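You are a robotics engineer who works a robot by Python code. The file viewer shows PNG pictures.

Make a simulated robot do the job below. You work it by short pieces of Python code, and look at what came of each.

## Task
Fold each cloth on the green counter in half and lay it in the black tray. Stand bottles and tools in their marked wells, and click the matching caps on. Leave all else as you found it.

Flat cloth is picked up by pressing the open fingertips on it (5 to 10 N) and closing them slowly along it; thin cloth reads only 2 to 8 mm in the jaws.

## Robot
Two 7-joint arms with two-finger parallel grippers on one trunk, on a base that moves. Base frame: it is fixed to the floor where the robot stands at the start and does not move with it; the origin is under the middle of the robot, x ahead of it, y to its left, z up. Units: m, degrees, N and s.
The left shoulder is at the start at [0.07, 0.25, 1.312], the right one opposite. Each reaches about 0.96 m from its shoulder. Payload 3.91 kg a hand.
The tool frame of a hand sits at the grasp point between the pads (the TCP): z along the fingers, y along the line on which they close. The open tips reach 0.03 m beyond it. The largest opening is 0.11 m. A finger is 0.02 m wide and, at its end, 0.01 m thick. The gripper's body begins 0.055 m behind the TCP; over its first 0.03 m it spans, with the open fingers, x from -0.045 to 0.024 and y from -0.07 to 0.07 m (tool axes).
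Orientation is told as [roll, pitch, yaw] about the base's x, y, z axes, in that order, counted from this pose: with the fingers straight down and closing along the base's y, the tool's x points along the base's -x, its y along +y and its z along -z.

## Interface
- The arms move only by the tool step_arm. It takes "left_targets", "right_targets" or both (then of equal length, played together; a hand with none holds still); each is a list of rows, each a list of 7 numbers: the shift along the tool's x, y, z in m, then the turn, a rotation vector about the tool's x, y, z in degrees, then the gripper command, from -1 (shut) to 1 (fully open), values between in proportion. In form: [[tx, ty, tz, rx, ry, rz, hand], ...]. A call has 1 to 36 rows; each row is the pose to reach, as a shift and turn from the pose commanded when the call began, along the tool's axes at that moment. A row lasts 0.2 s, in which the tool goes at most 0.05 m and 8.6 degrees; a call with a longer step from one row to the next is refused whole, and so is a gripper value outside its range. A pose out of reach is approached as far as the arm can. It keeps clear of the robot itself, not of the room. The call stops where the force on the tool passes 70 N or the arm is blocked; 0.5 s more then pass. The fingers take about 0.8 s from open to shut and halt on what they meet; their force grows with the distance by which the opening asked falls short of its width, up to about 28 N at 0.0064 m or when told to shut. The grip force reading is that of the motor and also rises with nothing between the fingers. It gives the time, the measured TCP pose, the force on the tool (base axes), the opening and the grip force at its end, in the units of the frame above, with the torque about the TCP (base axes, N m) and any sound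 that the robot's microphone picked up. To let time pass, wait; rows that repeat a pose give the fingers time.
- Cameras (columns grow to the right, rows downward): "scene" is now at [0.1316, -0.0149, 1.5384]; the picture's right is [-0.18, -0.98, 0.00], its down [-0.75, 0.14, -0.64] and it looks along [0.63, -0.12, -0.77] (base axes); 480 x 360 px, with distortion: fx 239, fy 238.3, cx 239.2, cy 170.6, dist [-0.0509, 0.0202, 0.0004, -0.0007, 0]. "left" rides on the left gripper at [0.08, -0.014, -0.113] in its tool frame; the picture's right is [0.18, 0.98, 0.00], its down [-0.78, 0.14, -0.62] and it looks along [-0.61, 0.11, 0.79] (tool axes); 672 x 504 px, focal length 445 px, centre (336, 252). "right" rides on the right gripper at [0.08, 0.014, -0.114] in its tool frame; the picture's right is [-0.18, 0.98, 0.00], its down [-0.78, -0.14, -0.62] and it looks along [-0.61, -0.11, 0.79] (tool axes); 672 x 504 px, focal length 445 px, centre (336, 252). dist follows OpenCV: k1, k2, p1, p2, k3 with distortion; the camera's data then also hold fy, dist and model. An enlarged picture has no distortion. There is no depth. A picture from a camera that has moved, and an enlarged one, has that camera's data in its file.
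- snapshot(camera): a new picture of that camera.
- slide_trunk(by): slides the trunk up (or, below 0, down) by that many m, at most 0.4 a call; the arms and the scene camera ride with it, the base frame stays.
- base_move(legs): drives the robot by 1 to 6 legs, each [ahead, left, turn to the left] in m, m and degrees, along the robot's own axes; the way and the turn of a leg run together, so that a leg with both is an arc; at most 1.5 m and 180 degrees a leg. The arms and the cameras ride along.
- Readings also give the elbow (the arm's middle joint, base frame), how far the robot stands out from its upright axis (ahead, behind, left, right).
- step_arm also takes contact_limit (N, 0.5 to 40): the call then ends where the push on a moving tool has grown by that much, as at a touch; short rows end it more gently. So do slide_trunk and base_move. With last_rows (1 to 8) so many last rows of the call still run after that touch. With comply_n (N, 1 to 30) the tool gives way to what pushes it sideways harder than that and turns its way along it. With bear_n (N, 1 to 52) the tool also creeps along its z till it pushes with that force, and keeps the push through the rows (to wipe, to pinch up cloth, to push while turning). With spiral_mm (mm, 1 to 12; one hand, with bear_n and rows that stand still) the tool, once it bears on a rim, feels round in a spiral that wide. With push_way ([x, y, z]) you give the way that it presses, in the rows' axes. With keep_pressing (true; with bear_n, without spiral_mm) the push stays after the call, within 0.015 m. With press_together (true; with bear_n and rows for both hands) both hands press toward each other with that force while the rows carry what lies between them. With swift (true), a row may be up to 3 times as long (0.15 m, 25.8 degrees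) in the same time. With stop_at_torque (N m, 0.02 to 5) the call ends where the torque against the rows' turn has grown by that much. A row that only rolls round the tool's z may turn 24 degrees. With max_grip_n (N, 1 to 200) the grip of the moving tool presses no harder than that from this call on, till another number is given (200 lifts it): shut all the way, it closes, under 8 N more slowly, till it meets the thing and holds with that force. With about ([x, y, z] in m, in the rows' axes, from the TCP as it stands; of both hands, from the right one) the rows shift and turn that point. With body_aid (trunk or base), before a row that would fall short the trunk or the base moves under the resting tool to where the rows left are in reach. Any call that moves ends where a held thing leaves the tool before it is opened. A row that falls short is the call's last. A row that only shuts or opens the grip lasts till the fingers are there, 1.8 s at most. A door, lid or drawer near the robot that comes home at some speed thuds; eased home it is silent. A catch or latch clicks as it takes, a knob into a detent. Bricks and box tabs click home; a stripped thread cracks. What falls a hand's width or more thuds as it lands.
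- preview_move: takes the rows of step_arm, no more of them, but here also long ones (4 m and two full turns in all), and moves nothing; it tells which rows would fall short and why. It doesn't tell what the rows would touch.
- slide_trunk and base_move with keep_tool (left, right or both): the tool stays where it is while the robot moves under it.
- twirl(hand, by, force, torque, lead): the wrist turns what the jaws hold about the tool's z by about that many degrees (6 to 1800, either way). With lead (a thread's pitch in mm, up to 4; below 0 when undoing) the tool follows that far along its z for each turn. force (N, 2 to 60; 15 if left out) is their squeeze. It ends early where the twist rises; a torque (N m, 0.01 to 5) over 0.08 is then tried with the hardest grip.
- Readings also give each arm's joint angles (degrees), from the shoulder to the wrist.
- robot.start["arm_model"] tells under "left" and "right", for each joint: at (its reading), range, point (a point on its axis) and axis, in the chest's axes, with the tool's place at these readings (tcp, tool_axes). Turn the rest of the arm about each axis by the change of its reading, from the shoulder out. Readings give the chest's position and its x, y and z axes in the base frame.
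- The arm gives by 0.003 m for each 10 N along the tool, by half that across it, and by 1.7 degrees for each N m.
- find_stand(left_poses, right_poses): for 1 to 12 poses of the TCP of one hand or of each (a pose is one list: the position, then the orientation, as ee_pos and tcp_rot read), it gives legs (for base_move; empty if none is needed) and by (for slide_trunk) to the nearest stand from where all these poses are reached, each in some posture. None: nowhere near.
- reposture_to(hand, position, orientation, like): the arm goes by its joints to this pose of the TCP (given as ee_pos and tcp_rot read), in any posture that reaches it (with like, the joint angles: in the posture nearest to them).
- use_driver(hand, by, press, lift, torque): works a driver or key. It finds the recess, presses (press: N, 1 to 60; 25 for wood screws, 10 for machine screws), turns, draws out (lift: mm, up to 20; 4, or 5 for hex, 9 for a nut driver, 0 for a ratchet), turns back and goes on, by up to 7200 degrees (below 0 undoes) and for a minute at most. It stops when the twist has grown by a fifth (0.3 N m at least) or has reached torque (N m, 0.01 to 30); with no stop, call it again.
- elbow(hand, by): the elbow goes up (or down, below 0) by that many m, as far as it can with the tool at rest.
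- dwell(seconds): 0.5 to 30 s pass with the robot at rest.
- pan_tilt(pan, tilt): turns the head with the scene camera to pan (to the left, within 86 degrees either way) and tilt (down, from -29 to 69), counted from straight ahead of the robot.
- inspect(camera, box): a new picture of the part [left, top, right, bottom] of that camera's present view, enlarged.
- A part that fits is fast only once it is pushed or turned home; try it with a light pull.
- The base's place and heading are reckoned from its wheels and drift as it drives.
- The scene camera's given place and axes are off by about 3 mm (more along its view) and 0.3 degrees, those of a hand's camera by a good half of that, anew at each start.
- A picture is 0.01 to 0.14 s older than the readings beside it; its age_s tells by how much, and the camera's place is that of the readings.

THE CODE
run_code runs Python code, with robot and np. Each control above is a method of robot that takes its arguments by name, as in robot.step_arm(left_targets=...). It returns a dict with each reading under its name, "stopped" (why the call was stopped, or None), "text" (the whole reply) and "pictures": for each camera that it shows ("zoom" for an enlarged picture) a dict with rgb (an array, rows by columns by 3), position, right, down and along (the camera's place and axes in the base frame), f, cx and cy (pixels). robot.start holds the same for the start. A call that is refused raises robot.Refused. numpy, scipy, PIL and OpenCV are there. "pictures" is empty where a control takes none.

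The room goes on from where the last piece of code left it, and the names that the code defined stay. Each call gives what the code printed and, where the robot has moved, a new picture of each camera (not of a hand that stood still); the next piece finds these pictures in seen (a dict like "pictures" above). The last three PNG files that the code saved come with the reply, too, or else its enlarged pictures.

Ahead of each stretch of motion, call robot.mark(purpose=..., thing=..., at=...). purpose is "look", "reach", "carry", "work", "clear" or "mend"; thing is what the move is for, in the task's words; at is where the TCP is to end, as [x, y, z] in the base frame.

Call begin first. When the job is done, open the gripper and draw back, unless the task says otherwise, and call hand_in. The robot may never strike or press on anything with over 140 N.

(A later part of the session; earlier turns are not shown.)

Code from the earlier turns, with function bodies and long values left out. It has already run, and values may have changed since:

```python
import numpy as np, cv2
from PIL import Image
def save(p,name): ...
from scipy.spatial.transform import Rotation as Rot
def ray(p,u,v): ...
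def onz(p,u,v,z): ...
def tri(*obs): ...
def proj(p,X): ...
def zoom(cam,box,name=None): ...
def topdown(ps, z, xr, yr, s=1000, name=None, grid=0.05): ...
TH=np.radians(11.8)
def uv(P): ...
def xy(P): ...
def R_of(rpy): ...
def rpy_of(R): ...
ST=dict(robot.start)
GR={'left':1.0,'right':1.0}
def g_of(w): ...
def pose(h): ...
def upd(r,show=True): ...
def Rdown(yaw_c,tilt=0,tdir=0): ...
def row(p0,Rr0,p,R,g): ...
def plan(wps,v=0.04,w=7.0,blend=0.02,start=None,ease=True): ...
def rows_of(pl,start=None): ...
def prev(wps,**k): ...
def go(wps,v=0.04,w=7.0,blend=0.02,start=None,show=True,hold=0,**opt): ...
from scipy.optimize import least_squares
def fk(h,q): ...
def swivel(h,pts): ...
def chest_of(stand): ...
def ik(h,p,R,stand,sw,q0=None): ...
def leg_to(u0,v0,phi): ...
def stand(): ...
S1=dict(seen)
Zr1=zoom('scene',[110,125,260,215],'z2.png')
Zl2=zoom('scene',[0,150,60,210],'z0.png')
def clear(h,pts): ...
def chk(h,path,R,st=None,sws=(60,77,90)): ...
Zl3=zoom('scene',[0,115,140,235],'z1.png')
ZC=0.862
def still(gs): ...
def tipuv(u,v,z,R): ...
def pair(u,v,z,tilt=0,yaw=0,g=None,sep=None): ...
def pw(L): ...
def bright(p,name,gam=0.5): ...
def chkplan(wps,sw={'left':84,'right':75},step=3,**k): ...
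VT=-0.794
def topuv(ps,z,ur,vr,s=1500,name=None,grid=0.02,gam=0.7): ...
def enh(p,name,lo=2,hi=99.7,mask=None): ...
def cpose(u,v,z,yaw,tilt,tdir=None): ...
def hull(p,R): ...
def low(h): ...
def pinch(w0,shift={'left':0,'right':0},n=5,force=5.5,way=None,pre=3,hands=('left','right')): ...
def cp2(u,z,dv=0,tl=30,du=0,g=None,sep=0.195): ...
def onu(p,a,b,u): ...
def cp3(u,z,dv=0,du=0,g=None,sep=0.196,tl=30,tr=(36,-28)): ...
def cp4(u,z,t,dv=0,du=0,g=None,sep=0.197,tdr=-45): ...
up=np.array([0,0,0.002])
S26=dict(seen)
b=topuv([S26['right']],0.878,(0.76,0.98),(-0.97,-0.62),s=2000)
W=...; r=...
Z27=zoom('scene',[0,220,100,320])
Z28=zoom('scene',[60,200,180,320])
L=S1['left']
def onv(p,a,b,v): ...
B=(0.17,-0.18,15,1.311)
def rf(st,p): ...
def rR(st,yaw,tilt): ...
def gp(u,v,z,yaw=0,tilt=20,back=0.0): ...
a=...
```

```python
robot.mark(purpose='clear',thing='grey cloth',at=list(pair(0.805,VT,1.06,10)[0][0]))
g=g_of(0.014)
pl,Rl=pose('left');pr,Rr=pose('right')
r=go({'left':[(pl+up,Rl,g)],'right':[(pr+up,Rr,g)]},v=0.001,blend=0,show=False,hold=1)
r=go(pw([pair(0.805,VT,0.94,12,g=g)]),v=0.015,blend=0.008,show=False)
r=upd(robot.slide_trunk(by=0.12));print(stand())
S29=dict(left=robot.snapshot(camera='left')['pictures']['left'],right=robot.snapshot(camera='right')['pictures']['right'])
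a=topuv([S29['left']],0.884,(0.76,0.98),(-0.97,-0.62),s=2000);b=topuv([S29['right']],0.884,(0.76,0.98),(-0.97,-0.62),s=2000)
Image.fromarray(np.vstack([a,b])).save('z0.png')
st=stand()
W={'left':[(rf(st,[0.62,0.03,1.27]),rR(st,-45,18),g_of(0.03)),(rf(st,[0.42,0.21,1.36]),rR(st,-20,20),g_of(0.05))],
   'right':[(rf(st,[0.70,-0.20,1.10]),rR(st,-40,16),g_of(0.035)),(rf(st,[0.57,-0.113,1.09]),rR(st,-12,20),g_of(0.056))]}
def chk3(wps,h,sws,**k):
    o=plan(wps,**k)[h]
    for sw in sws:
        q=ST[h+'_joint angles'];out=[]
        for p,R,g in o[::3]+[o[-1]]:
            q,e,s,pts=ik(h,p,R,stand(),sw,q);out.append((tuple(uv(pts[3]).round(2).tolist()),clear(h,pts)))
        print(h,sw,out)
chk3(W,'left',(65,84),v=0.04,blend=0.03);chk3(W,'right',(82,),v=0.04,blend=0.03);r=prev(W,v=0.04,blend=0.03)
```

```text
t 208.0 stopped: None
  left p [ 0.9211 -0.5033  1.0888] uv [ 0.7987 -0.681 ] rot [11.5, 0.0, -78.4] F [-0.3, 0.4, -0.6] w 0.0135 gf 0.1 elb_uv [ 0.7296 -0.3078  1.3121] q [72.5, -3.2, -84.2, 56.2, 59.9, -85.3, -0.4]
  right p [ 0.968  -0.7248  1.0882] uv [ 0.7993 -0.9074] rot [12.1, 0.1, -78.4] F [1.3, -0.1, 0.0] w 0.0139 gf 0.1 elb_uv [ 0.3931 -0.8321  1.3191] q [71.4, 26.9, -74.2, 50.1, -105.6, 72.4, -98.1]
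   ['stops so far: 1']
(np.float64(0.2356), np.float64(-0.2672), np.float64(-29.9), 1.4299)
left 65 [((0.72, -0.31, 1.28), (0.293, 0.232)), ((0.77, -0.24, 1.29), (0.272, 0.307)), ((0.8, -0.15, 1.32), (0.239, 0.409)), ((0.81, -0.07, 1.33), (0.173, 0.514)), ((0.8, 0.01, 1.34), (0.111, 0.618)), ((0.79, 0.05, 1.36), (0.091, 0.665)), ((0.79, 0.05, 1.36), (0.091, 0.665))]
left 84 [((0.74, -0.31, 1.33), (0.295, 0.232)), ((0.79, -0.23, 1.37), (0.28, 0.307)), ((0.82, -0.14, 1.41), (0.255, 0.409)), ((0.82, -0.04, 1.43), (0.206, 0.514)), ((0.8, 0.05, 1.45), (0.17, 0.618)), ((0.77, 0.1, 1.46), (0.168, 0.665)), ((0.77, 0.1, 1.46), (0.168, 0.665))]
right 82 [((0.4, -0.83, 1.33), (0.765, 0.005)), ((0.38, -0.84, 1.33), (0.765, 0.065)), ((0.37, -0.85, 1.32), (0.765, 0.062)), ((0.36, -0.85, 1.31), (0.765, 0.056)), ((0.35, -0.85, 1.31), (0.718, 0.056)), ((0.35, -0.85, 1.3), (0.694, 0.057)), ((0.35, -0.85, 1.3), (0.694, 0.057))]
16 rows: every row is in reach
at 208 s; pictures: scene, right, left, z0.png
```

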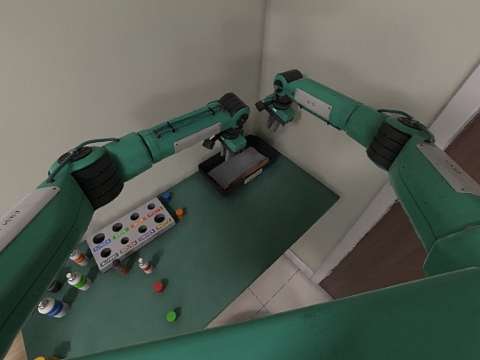

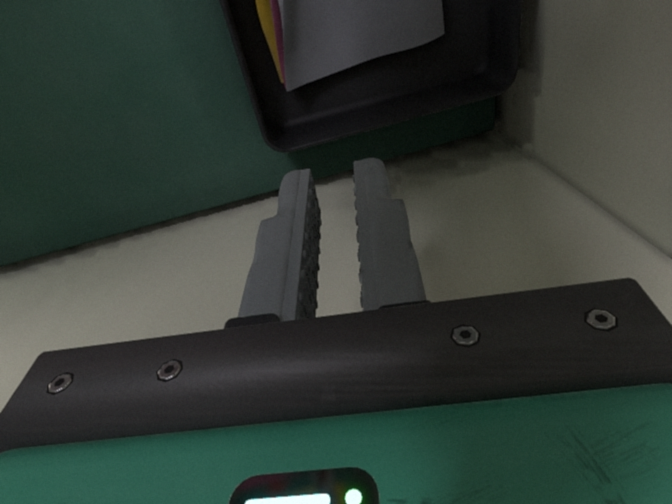

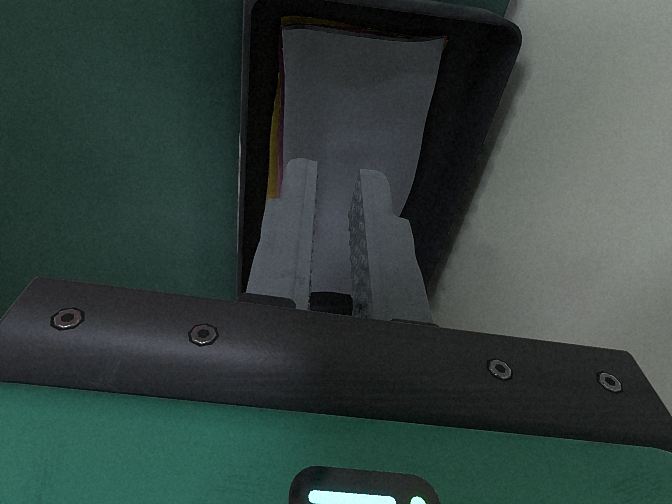

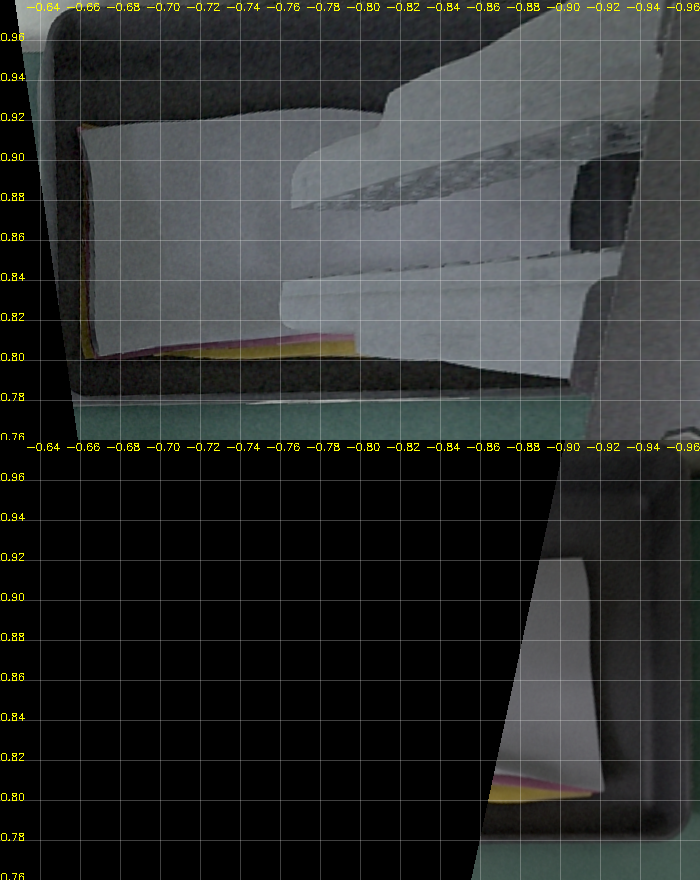

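```python
r=go(W,v=0.04,blend=0.03)
if not r['stopped'] and ST['left_elbow'][2]>1.36:
    robot.mark(purpose='reach',thing='SCREEN bottle',at=list(gp(0.778,-0.025,0.915)[0]))
    l=leg_to(0.11,-0.18,12);print(l)
    r=upd(robot.base_move(legs=[l]));print(stand())
```

```text
t 212.3 stopped: None
  left p [ 0.7476 -0.1444  1.3598] uv [ 0.7023 -0.2942] rot [0.2, -20.1, -38.2] F [-0.3, 0.5, -0.4] w 0.0488 gf 0.1 elb_uv [0.7866 0.0735 1.4   ] q [80.3, 55.0, -55.4, 139.6, 88.3, -102.3, 60.4]
  right p [ 0.7912 -0.4986  1.0917] uv [ 0.6725 -0.6499] rot [-0.1, -19.6, -30.1] F [1.2, -0.1, -0.1] w 0.055 gf 0.0 elb_uv [ 0.3542 -0.8573  1.322 ] q [71.8, 33.7, -92.1, 108.3, -128.3, 83.2, -89.4]
   ["left joints allow a turn about the tool's z of: [230.0, -110.0]", "right joints allow a turn about the tool's z of: [300.0, -100.0]", 'stops so far: 1']
[-0.14078912274812452, 0.06813423734194594, 41.900000000000006]
t 215.1 stopped: None
  left p [0.4427 0.2056 1.3602] uv [0.4754 0.1107] rot [0.2, -20.1, 3.4] F [0.0, 0.3, -0.4] w 0.0488 gf 0.0 elb_uv [0.2955 0.4419 1.4   ] q [80.3, 55.0, -55.4, 139.6, 88.3, -102.3, 60.4]
  right p [ 0.7106 -0.0311  1.0916] uv [ 0.6892 -0.1758] rot [-0.2, -19.7, 11.5] F [0.7, 0.6, 0.1] w 0.055 gf 0.1 elb_uv [ 0.5886 -0.5427  1.3221] q [71.8, 33.7, -92.1, 108.3, -128.3, 83.1, -89.5]
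   ['stops so far: 1']
(np.float64(0.1088), np.float64(-0.1778), np.float64(12.0), 1.4296)
at 215 s; pictures: scene, right, left
```

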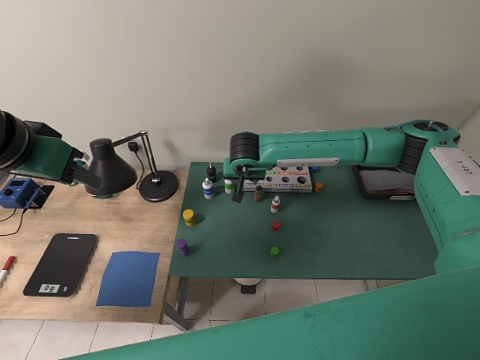

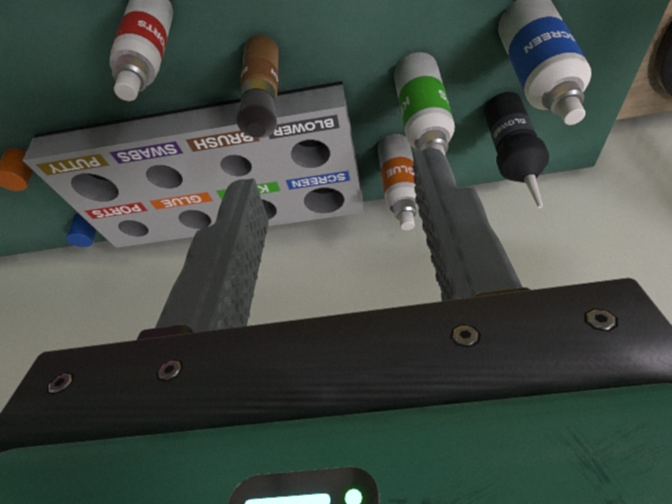

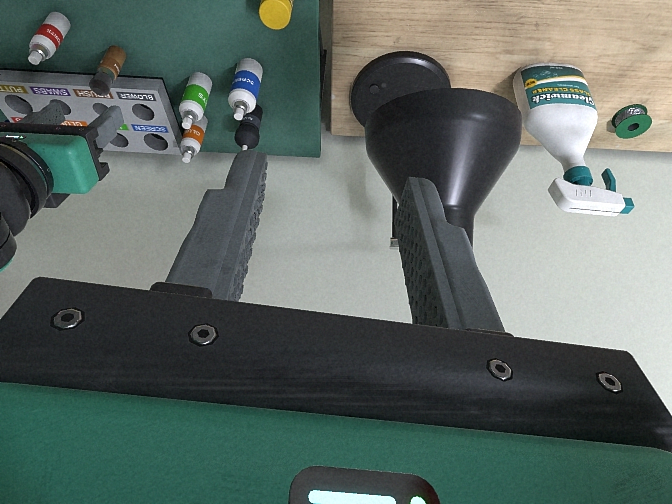

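```python
S30=dict(seen)
RA=zoom('right',[360,0,660,240]);save(RA,'z0.png')
RB=zoom('right',[0,0,372,279]);save(RB,'z1.png')
LA=zoom('left',[0,0,300,200]);save(LA,'z2.png')
print(RA['rgb'].shape,RB['rgb'].shape,LA['rgb'].shape)
```

```text
(504, 672, 3) (504, 672, 3) (504, 672, 3)
at 215 s; pictures: z0.png, z1.png, z2.png
```

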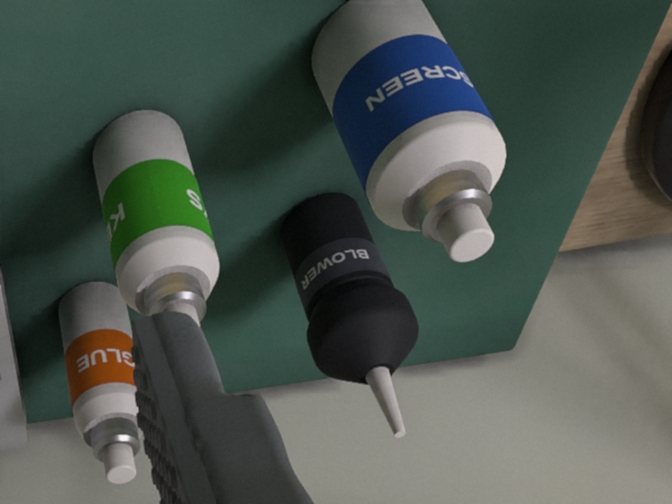

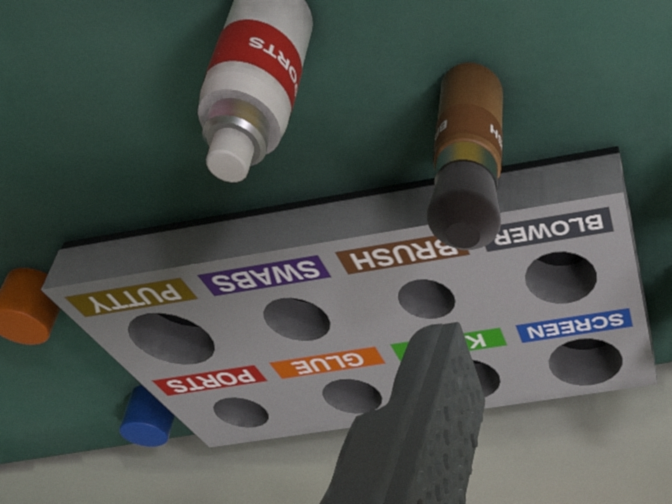

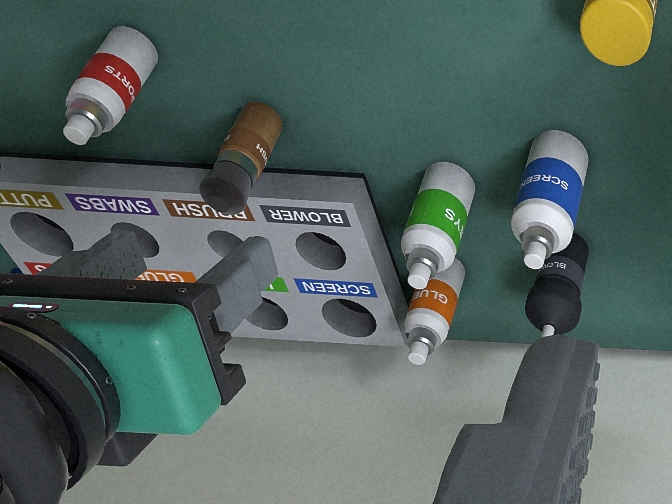

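```python
for n,o in dict(screen=((RA,472,245),(LA,534,263)),glue=((RA,121,475),(LA,416,359)),ports=((RB,228,166),(LA,76,132)),brush=((RB,464,222),(LA,224,196)),
                wBLOWER=((RB,561,277),(LA,320,251)),wSCREEN=((RB,585,362),(LA,349,318)),wPUTTY=((RB,171,339),(LA,41,234)),rackFL_foot=((RB,618,146),(LA,364,173))).items():
    a=tri(*o);print(n,uv(a[0]),a[1])
for n,(a,b) in dict(BLOWER=(561,277),BRUSH=(426,299),SWABS=(297,319),PUTTY=(171,339),SCREEN=(585,362),GLUE=(352,396),PORTS=(241,412)).items():
    print(n,uv(onz(RB,a,b,0.897)))
print('foot',uv(onz(RB,618,146,ZC)),uv(onz(RB,65,242,ZC)),'top',[uv(onz(RB,a,b,0.897))[:2] for a,b in((625,191),(42,289),(210,446),(656,382))])
print('wall',uv(onz(RA,515,348,ZC)),uv(onz(RB,0,463,ZC)))
topuv([RB],0.897,(0.78,0.98),(-0.50,-0.12),s=2500,name='z0.png');
```

```text
screen [ 0.7828 -0.0382  0.9675] [0.0002, 0.0002]
glue [ 0.8869 -0.1413  0.9562] [0.0006, 0.0006]
ports [ 0.7252 -0.2991  0.9437] [0.0003, 0.0003]
brush [ 0.7702 -0.2344  0.9368] [0.0002, 0.0002]
wBLOWER [ 0.8487 -0.2143  0.8931] [0.0004, 0.0004]
wSCREEN [ 0.9161 -0.2161  0.8907] [0.0001, 0.0001]
wPUTTY [ 0.8744 -0.4422  0.8627] [0.0007, 0.0007]
rackFL_foot [ 0.805  -0.1774  0.8629] [0.0, 0.0]
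BLOWER [ 0.8444 -0.2134  0.897 ]
BRUSH [ 0.8435 -0.2795  0.897 ]
SWABS [ 0.8419 -0.3445  0.897 ]
PUTTY [ 0.8407 -0.4103  0.897 ]
SCREEN [ 0.9087 -0.2149  0.897 ]
GLUE [ 0.9058 -0.3459  0.897 ]
PORTS [ 0.9043 -0.411   0.897 ]
foot [ 0.8057 -0.1774  0.862 ] [ 0.8004 -0.4471  0.862 ] top [array([ 0.8021, -0.1762]), array([ 0.7969, -0.4441]), array([ 0.9305, -0.4464]), array([ 0.9357, -0.1797])]
wall [0.9652 0.0652 0.862 ] [ 0.9585 -0.6243  0.862 ]
at 215 s; pictures: z0.png
```

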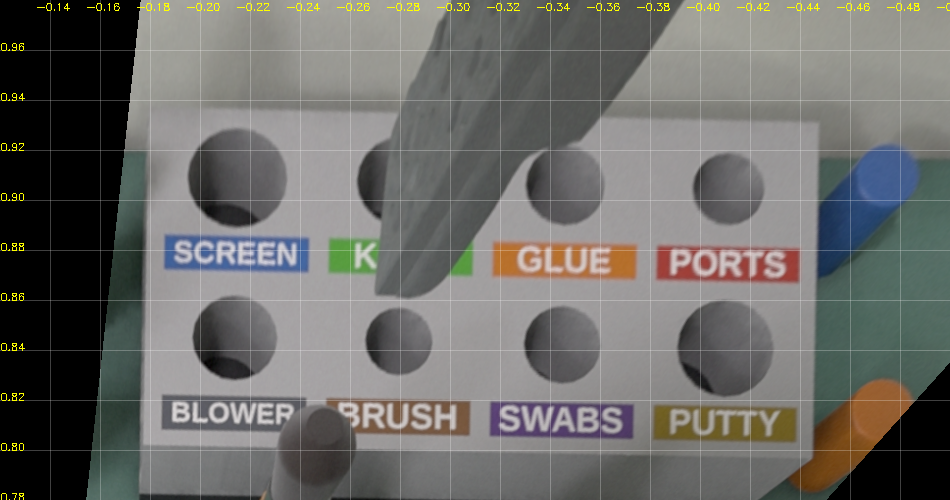

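```python
from scipy.ndimage import map_coordinates
ZR=0.892;ZC=0.8625
def projs(p,Xs):
    d=np.array(Xs,float)-p['position'];z=d@p['along']
    return np.stack([p['f']*(d@p['right'])/z+p['cx'],p['f']*(d@p['down'])/z+p['cy']],-1)
def xyN(U):
    U=np.array(U,float);return U@Rot.from_euler('z',TH).as_matrix().T
def edge_fit(ps,model,x0,search=(8,4,2),name=None,minq=6):
    """model(x,p)->list of 3D polylines (uv frame)"""
    x=np.array(x0,float);ims=[cv2.GaussianBlur(p['rgb'].astype(np.float32),(0,0),1.0) for p in ps]
    for S in search:
        obs=[]
        for p,im in zip(ps,ims):
            o=[]
            for Lq in model(x,p):
                q=projs(p,xyN(Lq));t=np.gradient(q,axis=0);t/=np.linalg.norm(t,axis=1)[:,None];n=np.stack([-t[:,1],t[:,0]],1)
                s=np.arange(-S-1,S+1.01,0.25);pts=q[:,None]+s[None,:,None]*n[:,None]
                val=np.stack([map_coordinates(im[...,c],[pts[...,1],pts[...,0]],order=1,mode='nearest') for c in range(3)],-1)
                gr=np.linalg.norm(val[:,8:]-val[:,:-8],axis=-1);k=gr.argmax(1);ss=s[4:-4][k];ok=(gr.max(1)>minq)&(q[:,0]>S)&(q[:,0]<im.shape[1]-S)&(q[:,1]>S)&(q[:,1]<im.shape[0]-S)
                o.append((q+ss[:,None]*n,n,ok))
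            obs.append(o)
        def res(y):
            r=[]
            for p,o in zip(ps,obs):
                for Lq,(e,n,ok) in zip(model(y,p),o): r+=list((((projs(p,xyN(Lq))-e)*n).sum(1))[ok])
            return np.array(r)
        sol=least_squares(res,x,loss='cauchy',f_scale=0.7,x_scale=0.001);x=sol.x
    return x,float(np.median(np.abs(sol.fun))),len(sol.fun)
def circ(z,a0=0,a1=360,n=48):
    a=np.radians(np.linspace(a0,a1,n));return lambda x,p:[np.stack([x[0]+x[2]*np.cos(a),x[1]+x[2]*np.sin(a),np.full(n,z)],1)]
def cyl(z0,z1,zb=None,arc=60,top=None):
    def m(x,p):
        c=uv(p['position']);d=c[:2]-x[:2];D=np.linalg.norm(d);b=np.arctan2(d[1],d[0]);al=np.arccos(x[2]/D);zs=np.linspace(z0,z1,16);out=[]
        for s in(1,-1): out.append(np.stack([np.full(16,x[0]+x[2]*np.cos(b+s*al)),np.full(16,x[1]+x[2]*np.sin(b+s*al)),zs],1))
        if zb is not None:
            a=b+np.radians(np.linspace(-arc,arc,20));out.append(np.stack([x[0]+x[2]*np.cos(a),x[1]+x[2]*np.sin(a),np.full(20,zb)],1))
        return out
    return m
def draw(p,items,name):
    im=np.ascontiguousarray((255*(p['rgb']/255.)**0.8).astype(np.uint8))
    for m,x in items:
        for Lq in m(np.array(x),p):
            for a in projs(p,xyN(Lq)): cv2.circle(im,(int(round(a[0]*16)),int(round(a[1]*16))),14,(255,0,255),-1,cv2.LINE_AA,4)
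    Image.fromarray(im).save(name)
WELL={}
it=[]
for n,(a,b,r) in dict(BLOWER=(561,277,.017),BRUSH=(426,299,.0135),SWABS=(297,319,.0155),PUTTY=(171,339,.0195),SCREEN=(585,362,.02),GLUE=(352,396,.016),PORTS=(241,412,.0145)).items():
    x,e,k=edge_fit([RB],circ(ZR),list(uv(onz(RB,a,b,ZR))[:2])+[r]);WELL[n]=x;print('well',n,x,round(e,2),k);it.append((circ(ZR),x))
WELL['KEYS']=np.r_[(WELL['SCREEN'][:2]+WELL['GLUE'][:2])/2,0.018]
OBJ={};ia=[]
for n,p,x0,z1 in(('SCREEN',RA,[.7828,-.0382,.018],.93),('KEYS',RA,[.808,-.121,.016],.925),('GLUE',RA,[.8869,-.1413,.014],.92),('BLOWER',RA,[.845,-.047,.015],.895),('PORTS',RB,[.7252,-.2991,.0125],.915),('BRUSH',RB,[.7702,-.2344,.0115],.90)):
    m=cyl(0.867,z1,ZC+0.001);x,e,k=edge_fit([p],m,x0,search=(12,6,3));OBJ[n]=x;print(n,x,round(e,2),k);(ia if p is RA else it).append((m,x))
draw(RA,ia,'z0.png');draw(RB,it,'z1.png')
```

```text
well BLOWER [ 0.8499 -0.2147  0.0171] 0.01 48
well BRUSH [ 0.8485 -0.2815  0.0136] 0.25 48
well SWABS [ 0.8471 -0.3481  0.0156] 0.23 48
well PUTTY [ 0.8457 -0.4146  0.0195] 0.13 48
well SCREEN [ 0.915  -0.2158  0.0201] 0.07 48
well GLUE [ 0.9121 -0.3494  0.016 ] 0.22 47
well PORTS [ 0.9105 -0.4158  0.0145] 0.02 48
code86:34: RuntimeWarning: invalid value encountered in arccos
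  c=uv(p['position']);d=c[:2]-x[:2];D=np.linalg.norm(d);b=np.arctan2(d[1],d[0]);al=np.arccos(x[2]/D);zs=np.linspace(z0,z1,16);out=[]
SCREEN [ 0.7837 -0.0379  0.0194] 0.29 42
KEYS [ 0.8094 -0.1186  0.0173] 0.44 52
GLUE [ 0.8861 -0.1414  0.0153] 0.38 52
BLOWER [ 0.8417 -0.0499  0.0168] 0.37 25
PORTS [ 0.7194 -0.2942  0.0137] 0.42 33
BRUSH [ 0.7655 -0.2324  0.0127] 0.24 52
at 215 s; pictures: z0.png, z1.png
```

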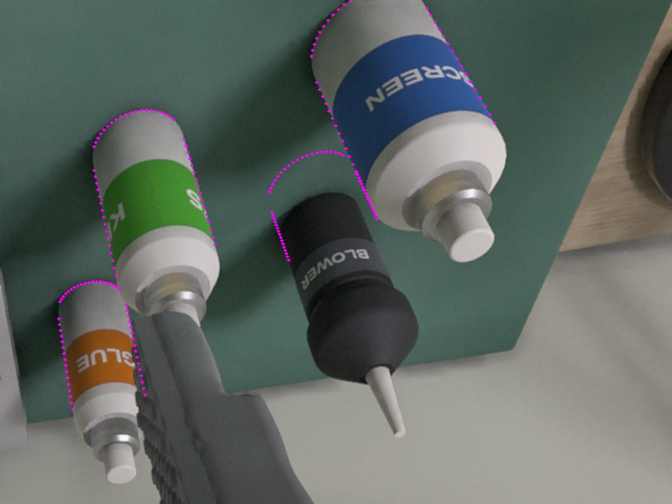

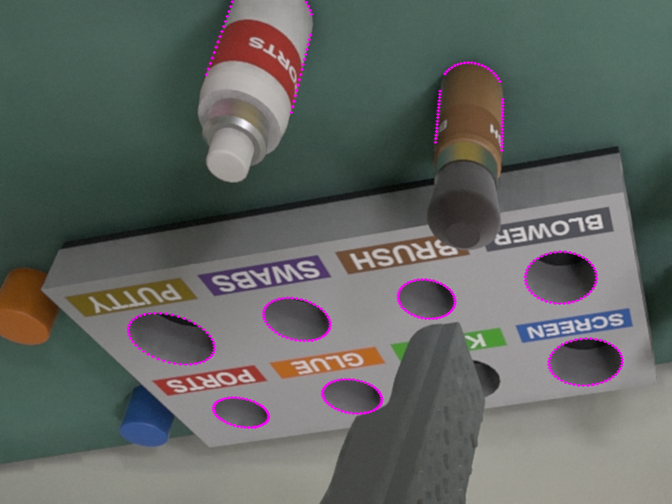

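```python
TILT=20
def tips(h='right'):
    p,R=pose(h);return uv(p+0.03*R[:,2])
def T3(u,v,z,g=None,yaw=0,tilt=None):
    p,R=gp(u,v,z,yaw,TILT if tilt is None else tilt);return (p,R,g)
def look(U,half=0.045,name=None,cam='right'):
    """enlarged picture round uv points U"""
    p=robot.snapshot(camera=cam)['pictures'][cam];q=projs(p,xyN(np.atleast_2d(U)))
    d=np.linalg.norm(xyN(np.atleast_2d(U))-p['position'],axis=1).min();m=half*p['f']/d
    l,t=q.min(0)-[m,m*0.6];r_,b=q.max(0)+[m,m*0.6];w=max(r_-l,(b-t)*4/3);hh=w*0.75;w=min(w,671);hh=min(hh,503)
    l=float(np.clip((l+r_)/2-w/2,0,671-w));t=float(np.clip((t+b)/2-hh/2,0,503-hh))
    return zoom(cam,[int(l),int(t),int(l+w),int(t+hh)],name)
OBJ['PORTS']=np.array([0.724,-0.298,0.0137]);OBJ['BLOWER']=np.array([0.862,-0.05,0.0162])
ZG=0.902
def pre(n,zg=ZG,back=0.035):
    u,v,r=OBJ[n];a=np.radians(TILT);return T3(u+0.006-back*np.sin(a),v,zg+back*np.cos(a),g_of(2*r+0.02))
n='PORTS';u,v,rr=OBJ[n]
robot.mark(purpose='reach',thing='PORTS bottle',at=list(T3(u+0.006,v,ZG)[0]))
W={'right':[T3(0.695,v+0.01,1.0,g_of(2*rr+0.02)),pre(n)]}
r=go(W,v=0.035,blend=0.02)
Z=look([[u,v,ZC],[u,v,0.93]]);m=cyl(0.867,0.912,ZC+0.001);x,e,k=edge_fit([Z],m,OBJ[n],search=(25,12,5,3));print(x,e,k);draw(Z,[(m,x)],'z0.png')
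```

```text
t 217.5 stopped: None
  left p [0.444  0.2046 1.3601] uv [0.4765 0.1095] rot [0.2, -20.1, 3.4] F [0.0, 0.0, -0.3] w 0.0488 gf 0.0 elb_uv [0.2955 0.4419 1.4   ] q [80.3, 55.0, -55.4, 139.6, 88.3, -102.3, 60.4]
  right p [ 0.7544 -0.1476  0.9624] uv [ 0.7083 -0.2988] rot [-0.2, -19.8, 12.0] F [0.7, 0.8, 0.1] w 0.048 gf 0.1 elb_uv [ 0.5338 -0.6231  1.288 ] q [61.6, 45.8, -97.4, 102.3, -138.3, 64.6, -96.6]
   ["right joints allow a turn about the tool's z of: [310.0, -100.0]", 'stops so far: 1']
[ 0.7207 -0.2948  0.0137] 0.28055483253135616 52
at 218 s; pictures: scene, right, z0.png
```

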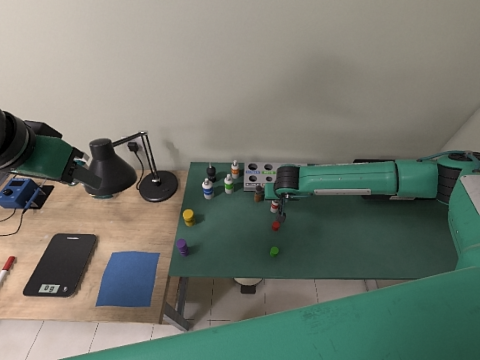

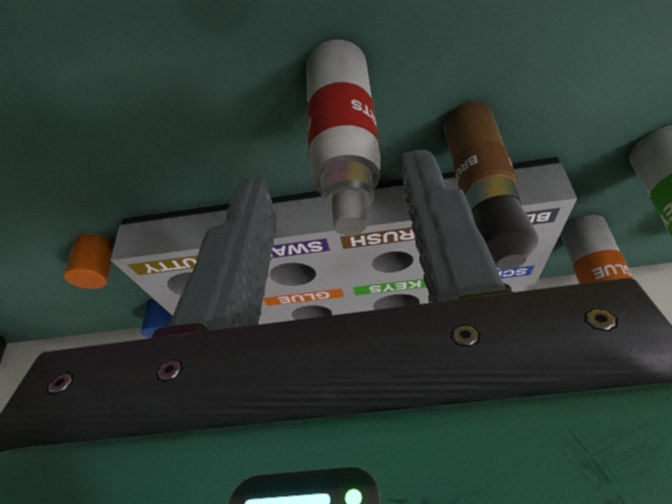

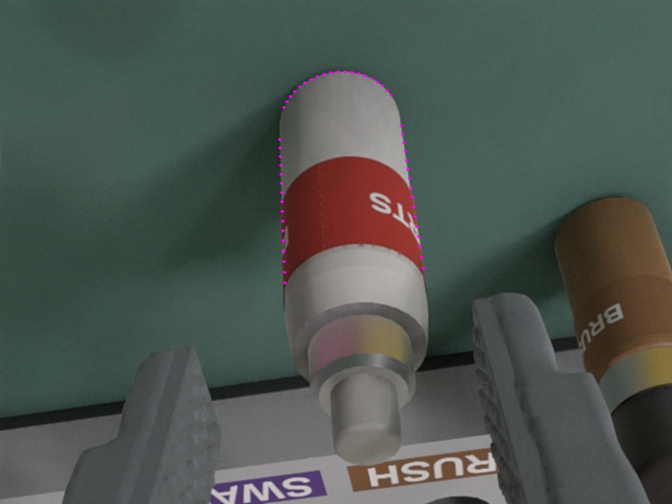

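```python
Zp=Z
a=tri((Zp,367,446),(RB,228,166));print('ports top',uv(a[0]),a[1])
RC=zoom('right',[240,150,600,330]);save(RC,'z0.png')
ang=np.radians(np.linspace(0,360,48))
def circz(x,p): return [np.stack([x[0]+x[2]*np.cos(ang),x[1]+x[2]*np.sin(ang),np.full(48,x[3])],1)]
for n in('SWABS','BRUSH'):
    print(n,edge_fit([RB,RC],circz,list(WELL[n])+[ZR],search=(8,4,2)))
def cylz(x,p): return cyl(0.87,0.90,x[3])(x,p)
RD=zoom('right',[400,70,580,205])
print('brush',edge_fit([RB,RD],cylz,[.7655,-.2324,.0127,ZC+.001],search=(10,5,3)))
a=tri((RB,618,146),(seen['right'],557,157));print('rack foot',uv(a[0]),a[1])
a=tri((RB,65,242),(seen['right'],123,219));print('rack foot R',uv(a[0]),a[1])
```

```text
ports top [ 0.72   -0.2948  0.952 ] [0.0007, 0.0007]
SWABS (array([ 0.844 , -0.3465,  0.0154,  0.8956]), 0.5517785483560778, 96)
BRUSH (array([ 0.8456, -0.2807,  0.0135,  0.8956]), 0.5241940766658523, 96)
brush (array([ 0.7658, -0.2326,  0.0126,  0.8633]), 0.5891350435809298, 103)
rack foot [ 0.8052 -0.1776  0.8634] [0.0005, 0.0005]
rack foot R [ 0.7992 -0.446   0.864 ] [0.0005, 0.0005]
at 218 s; pictures: z0.png
```

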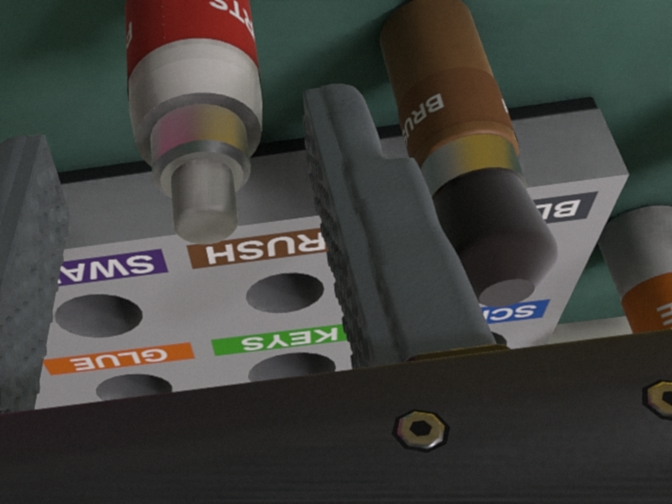

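```python
ZR=0.8955;ZC=0.863
for n in list(WELL):
    if n!='KEYS':
        q=projs(RB,xyN([[WELL[n][0],WELL[n][1],0.892]]))[0]
        WELL[n]=edge_fit([RB],circ(ZR),list(uv(onz(RB,*q,ZR))[:2])+[WELL[n][2]])[0]
WELL['KEYS']=np.r_[(WELL['SCREEN'][:2]+WELL['GLUE'][:2])/2,0.0178];print(WELL)
HOLD={}
def grasp(n,x,zg=ZG,z1=0.9,force=18,ahead=0.005,yaw=0):
    u,v,rr=x[:3];a=np.radians(yaw)
    r=go({'right':[T3(u+ahead*np.cos(a),v+ahead*np.sin(a),zg,None,yaw)]},v=0.014,blend=0.005,show=False)
    assert not r['stopped'],r['stopped']
    r=upd(robot.step_arm(right_targets=still([-1,-1]),max_grip_n=force),False);GR['right']=-1
    print('grip',r['stopped'],ST['right_width'],ST['right_finger_force'],ST['right_ft_force'],tips())
    Z=look([[u,v,ZC],[u,v,z1]],0.04);m=cyl(0.868,z1,ZC+0.0005);y,e,k=edge_fit([Z],m,x[:3],search=(20,10,5,3));draw(Z,[(m,y)],'z0.png')
    p,R=pose('right');HOLD.update(n=n,r=y[2],off=R.T@(xy([y[0],y[1],ZC])-p),z1=z1)
    print('held',y,round(e,2),k,'base in tool frame',HOLD['off']);return y
def base_now():
    p,R=pose('right');return uv(p+R@HOLD['off'])
def at_base(u,v,z,g=None,yaw=0,tilt=None):
    R=Rdown(yaw,TILT if tilt is None else tilt,yaw);return (xy([u,v,z])-R@HOLD['off'],R,g)
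y=grasp('PORTS',x,z1=0.897)
```

```text
{'BLOWER': array([ 0.8465, -0.2141,  0.0169]), 'BRUSH': array([ 0.8451, -0.28  ,  0.0134]), 'SWABS': array([ 0.8437, -0.3457,  0.0154]), 'PUTTY': array([ 0.8424, -0.4114,  0.0192]), 'SCREEN': array([ 0.9108, -0.2151,  0.0198]), 'GLUE': array([ 0.9079, -0.347 ,  0.0158]), 'PORTS': array([ 0.9064, -0.4126,  0.0143]), 'KEYS': array([ 0.9093, -0.2811,  0.0178])}
grip None 0.0256 16.8 [1.1, 0.7, -0.1] [ 0.7253 -0.2935  0.9021]
held [ 0.7207 -0.2938  0.0137] 0.27 52 base in tool frame [ 0.0177 -0.0005  0.0652]
at 221 s; pictures: scene, right, z0.png
```

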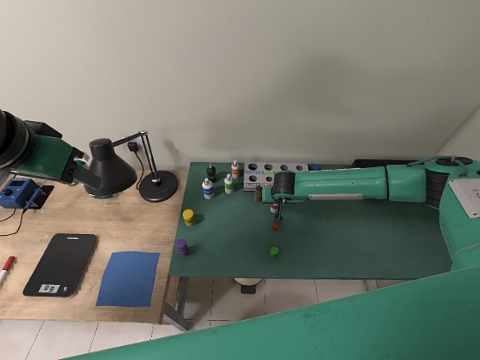

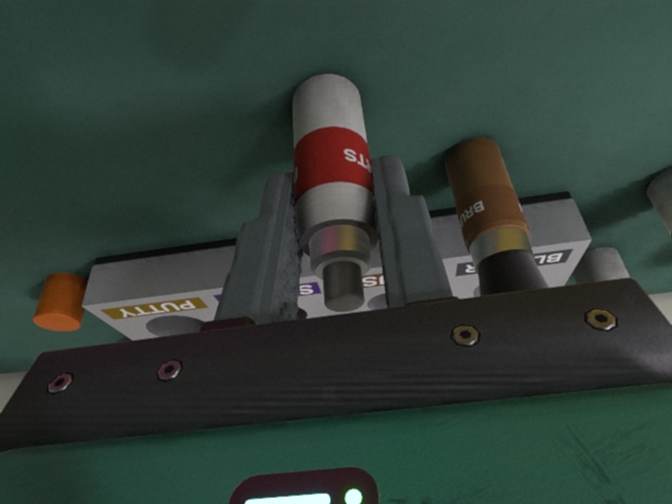

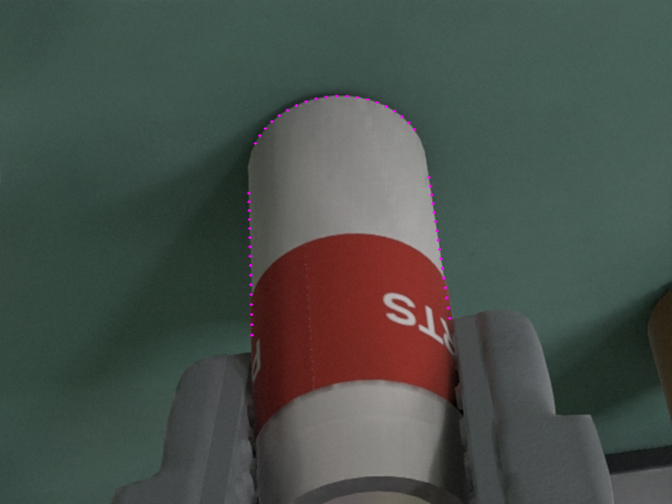

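```python
def carry(n,zc,via=None,hover=0.008,v=0.03):
    b=base_now();w=WELL[n];d=w[:2]-b[:2];d/=np.linalg.norm(d)
    robot.mark(purpose='carry',thing=NAME[n],at=list(at_base(w[0],w[1],ZC+0.004)[0]))
    L=via or [at_base(b[0],b[1],zc-0.012),at_base(b[0]+0.02*d[0],b[1]+0.02*d[1],zc),at_base(w[0]-0.012*d[0],w[1]-0.012*d[1],zc),at_base(w[0],w[1],max(zc-0.012,ZR+hover+0.004))]
    r=go({'right':L+[at_base(w[0],w[1],ZR+hover)]},v=[v]*len(L)+[0.018],blend=0.012,show=False,hold=1);print('carry',r['stopped'],ST['right_width'],ST['right_finger_force'],ST['right_ft_force'],'base',base_now(),ST['right_tcp_rot'])
    return r
def aim(n,others=()):
    """well centre seen from the hover, and where the held base is seen"""
    w=WELL[n];b=base_now();Z=look([[w[0],w[1],ZR-0.002],[w[0],w[1],ZR+0.02]],0.035)
    c=uv(Z['position']);a0=np.degrees(np.arctan2(c[1]-w[1],c[0]-w[0]))
    mw=lambda x,p:circ(ZR,a0-62,a0+62,30)([x[0],x[1],w[2]],p)
    xw,e,k=edge_fit([Z],mw,w[:2],search=(9,5,3))
    h=HOLD['z1']-ZC;mb=lambda x,p:cyl(b[2]+0.008,b[2]+h,b[2]+0.0005)([x[0],x[1],HOLD['r']],p)
    xb,e2,k2=edge_fit([Z],mb,b[:2],search=(5,3))
    print('well seen',xw,round(e,2),k,'(map',w[:2],') base seen',xb,round(e2,2),'(reckoned',b,') shift',xw-xb)
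    it=[(mw,xw),(mb,xb)];draw(Z,it,'z0.png')
    for o in others:
        wo=WELL[o];Zo=look([[wo[0],wo[1],ZR]],0.03);xo,e,k=edge_fit([Zo],circ(ZR),wo,search=(25,12,5,3));print('  other',o,xo,xo-wo,round(e,2),k)
    return xw-xb
NAME=dict(PORTS='PORTS bottle',KEYS='KEYS bottle',GLUE='GLUE bottle',SCREEN='SCREEN bottle',BLOWER='blower',BRUSH='brush',SWABS='swabs tube',PUTTY='putty jar')
r=carry('PORTS',0.925)
sh=aim('PORTS',('GLUE',))
```

```text
carry None 0.0256 15.8 [0.8, 0.7, -0.6] base [ 0.906  -0.4145  0.9036] [-0.3, -20.0, 11.5]
well seen [ 0.9068 -0.4141] 0.38 30 (map [ 0.9064 -0.4126] ) base seen [ 0.9059 -0.4145] 0.4 (reckoned [ 0.906  -0.4145  0.9036] ) shift [0.0009 0.0004]
  other GLUE [ 0.9084 -0.348   0.0161] [ 0.0005 -0.001   0.0003] 0.52 48
at 224 s; pictures: scene, right, z0.png
```

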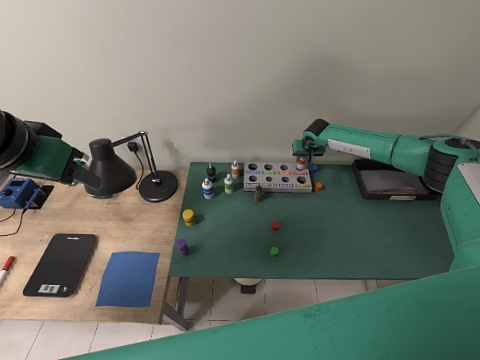

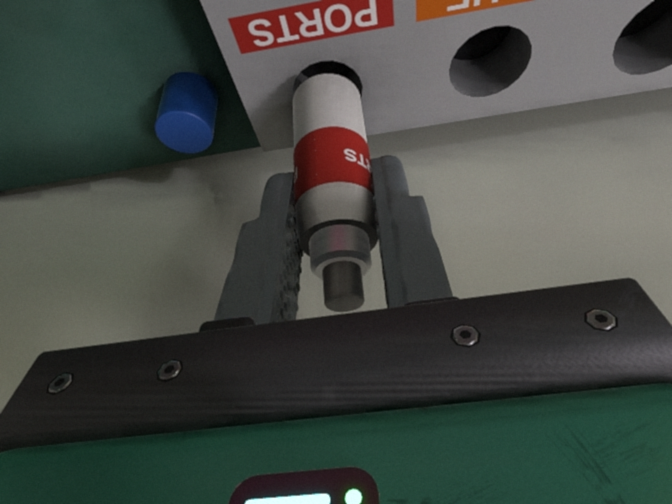

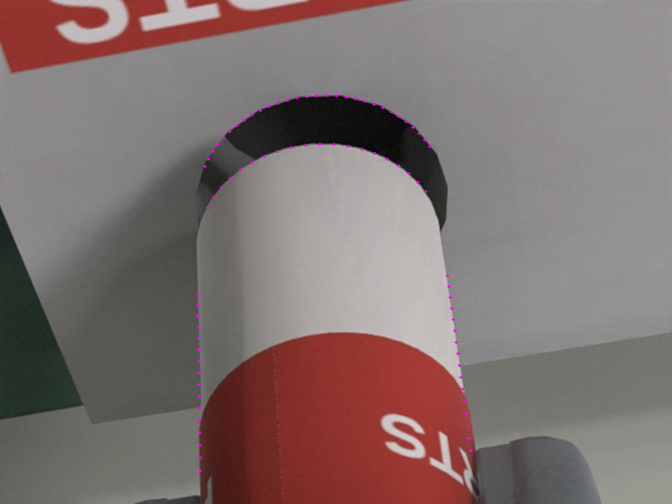

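```python
def insert(sh,limit=4,zend=None):
    p,R=pose('right');b=base_now();s=xy([sh[0],sh[1],0]);zend=ZC if zend is None else zend
    L=[(p+s+[0,0,ZR+0.003-b[2]],R,None),(p+s+[0,0,ZR-0.004-b[2]],R,None),(p+s+[0,0,zend-b[2]],R,None)]
    r=go({'right':L},v=[0.003,0.003,0.005],blend=0,show=False,contact_limit=limit)
    print('insert',r['stopped'],'base',base_now(),'F',ST['right_ft_force'],'w',ST['right_width'],[l for l in r['text'].split('\n') if 'sound' in l or 'click' in l or 'leant' in l]);return r
r=insert(sh)
```

```text
insert stopped in row 10 (right hand): the force on the tool changed by as much as was asked; the commanded pose now lies on the row's line, as far along as the tool got base [ 0.908  -0.4137  0.8692] F [1.1, 0.5, 1.1] w 0.0256 []
at 226 s; pictures: scene, right
```

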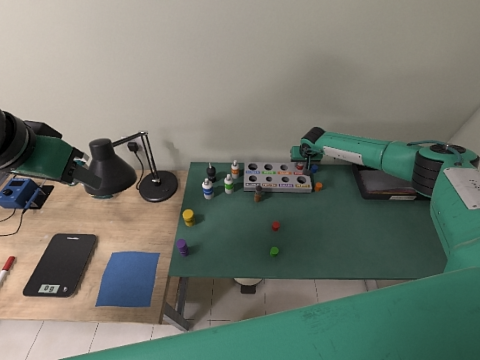

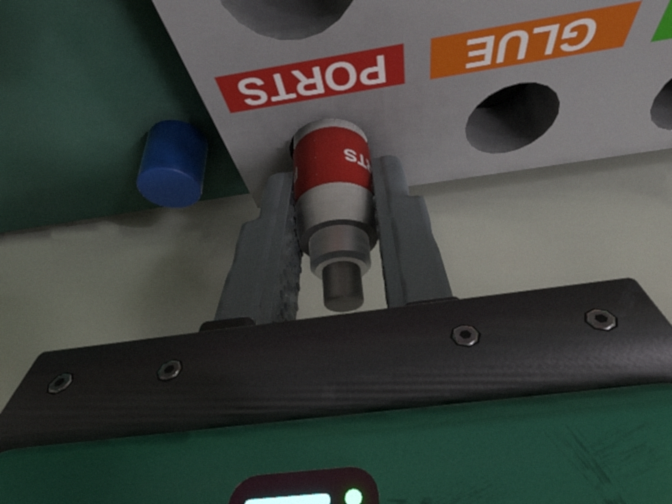

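```python
def release(gap=0.014):
    robot.mark(purpose='clear',thing=NAME[HOLD['n']],at=list(pose('right')[0]+np.array([0,0,0.07])))
    g=g_of(2*HOLD['r']+gap);r=upd(robot.step_arm(right_targets=still([g])),False);GR['right']=g;return r
def nextpre(n,zt=0.995,zg=ZG,z1=0.915,yaw=0,gap=0.02,back=0.035,fit=True):
    t=tips();u,v,rr=OBJ[n];g=g_of(2*rr+gap);a=np.radians(TILT);ya=np.radians(yaw)
    f=0.005-back*np.sin(a);P=np.array([u+f*np.cos(ya),v+f*np.sin(ya),zg+back*np.cos(a)])
    d=P[:2]-t[:2];d/=np.linalg.norm(d)
    robot.mark(purpose='reach',thing=NAME[n],at=list(T3(u+0.005,v,zg,None,yaw)[0]))
    L=[T3(t[0]-0.012,t[1],zt-0.018),T3(t[0]-0.016+0.02*d[0],t[1]+0.02*d[1],zt),T3(P[0]-0.01-0.02*d[0],P[1]-0.02*d[1],zt,g,yaw),T3(P[0]-0.008,P[1],max(zt-0.018,P[2]+0.005),g,yaw),T3(*P,g,yaw)]
    r=go({'right':L},v=[0.03,0.035,0.04,0.035,0.025],blend=0.015,show=False,hold=1);print('reach',r['stopped'],tips(),ST['right_width'],[l for l in r['text'].split('\n') if 'sound' in l or 'leant' in l])
    if fit:
        Z=look([[u,v,ZC],[u,v,z1+0.015]]);m=cyl(0.868,z1,ZC+0.0005);x,e,k=edge_fit([Z],m,OBJ[n],search=(22,12,5,3));print(n,x,round(e,2),k,'moved',x-OBJ[n]);draw(Z,[(m,x)],'z0.png');return x
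release();x=nextpre('KEYS')
```

```text
reach None [ 0.8016 -0.1197  0.9353] 0.0548 []
KEYS [ 0.8083 -0.1208  0.0172] 0.27 52 moved [-0.0011 -0.0023 -0.0001]
at 231 s; pictures: scene, right, z0.png
```

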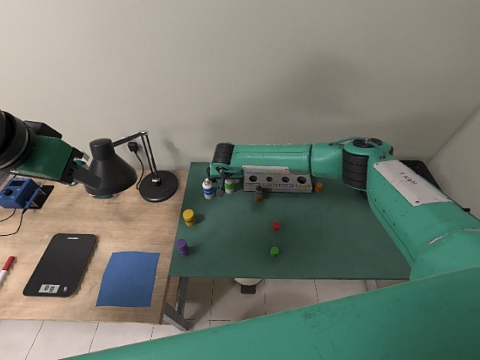

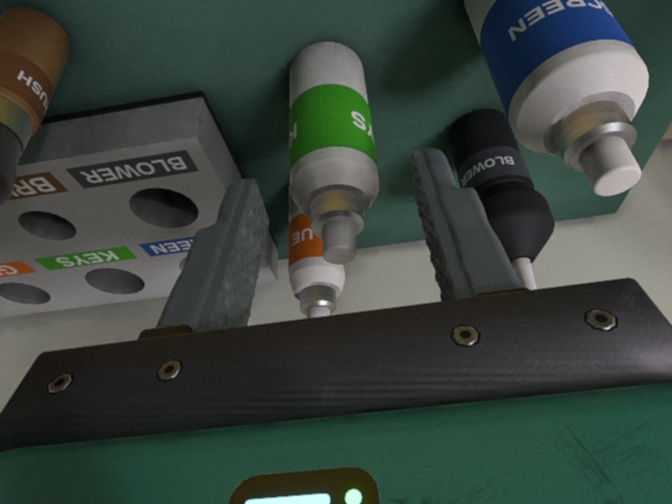

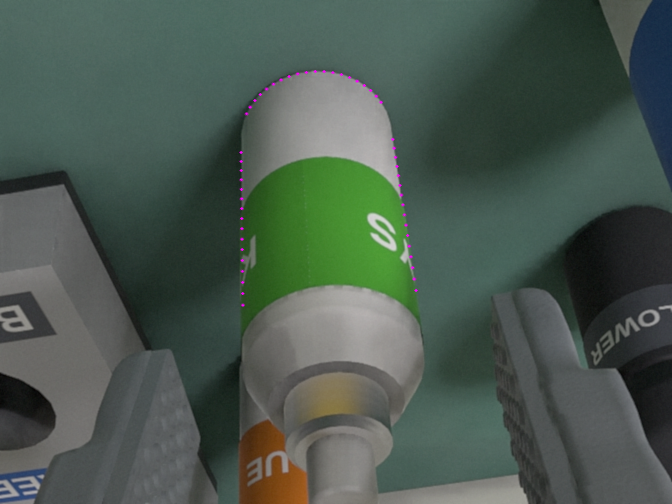

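```python
y=grasp('KEYS',x,z1=0.897)
if abs(ST['right_width']-2*y[2])<0.004:
    r=carry('KEYS',0.928);sh=aim('KEYS',('GLUE','SCREEN'))
```

```text
grip None 0.0331 16.4 [0.9, 0.9, 0.3] [ 0.8128 -0.1196  0.9026]
held [ 0.8085 -0.1195  0.0173] 0.26 52 base in tool frame [0.0176 0.     0.0657]
carry None 0.0331 16.4 [0.9, 0.7, -0.5] base [ 0.9096 -0.2816  0.9033] [0.2, -20.2, 11.9]
well seen [ 0.9091 -0.282 ] 0.5 30 (map [ 0.9093 -0.2811] ) base seen [ 0.9097 -0.2813] 0.67 (reckoned [ 0.9096 -0.2816  0.9033] ) shift [-0.0007 -0.0007]
  other GLUE [ 0.9081 -0.348   0.016 ] [ 0.0002 -0.001   0.0002] 0.65 48
  other SCREEN [ 0.9107 -0.2157  0.0201] [-0.0001 -0.0005  0.0003] 0.69 47
at 237 s; pictures: scene, right, z0.png
```

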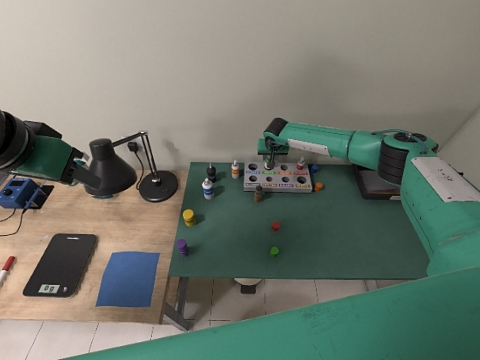

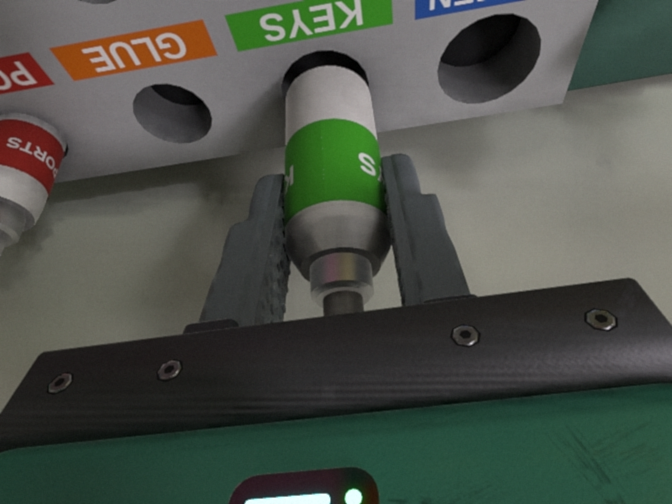

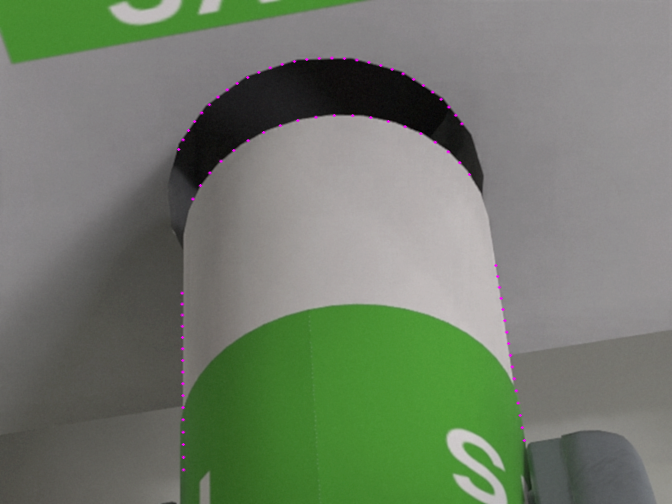

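```python
print(HOLD['n'],base_now(),ST['right_width'],ST['clock'])
sh=aim('KEYS')
if np.linalg.norm(sh)<0.003 and abs(base_now()[2]-0.9033)<0.002:
    r=insert(sh)
```

```text
KEYS [ 0.9096 -0.2816  0.9033] 0.0331 236.8
well seen [ 0.9091 -0.282 ] 0.54 30 (map [ 0.9093 -0.2811] ) base seen [ 0.9097 -0.2813] 0.71 (reckoned [ 0.9096 -0.2816  0.9033] ) shift [-0.0007 -0.0007]
insert stopped in row 10 (right hand): the force on the tool changed by as much as was asked; the commanded pose now lies on the row's line, as far along as the tool got base [ 0.9095 -0.2822  0.869 ] F [2.3, 2.1, 0.6] w 0.0331 []
at 239 s; pictures: scene, right, z0.png
```

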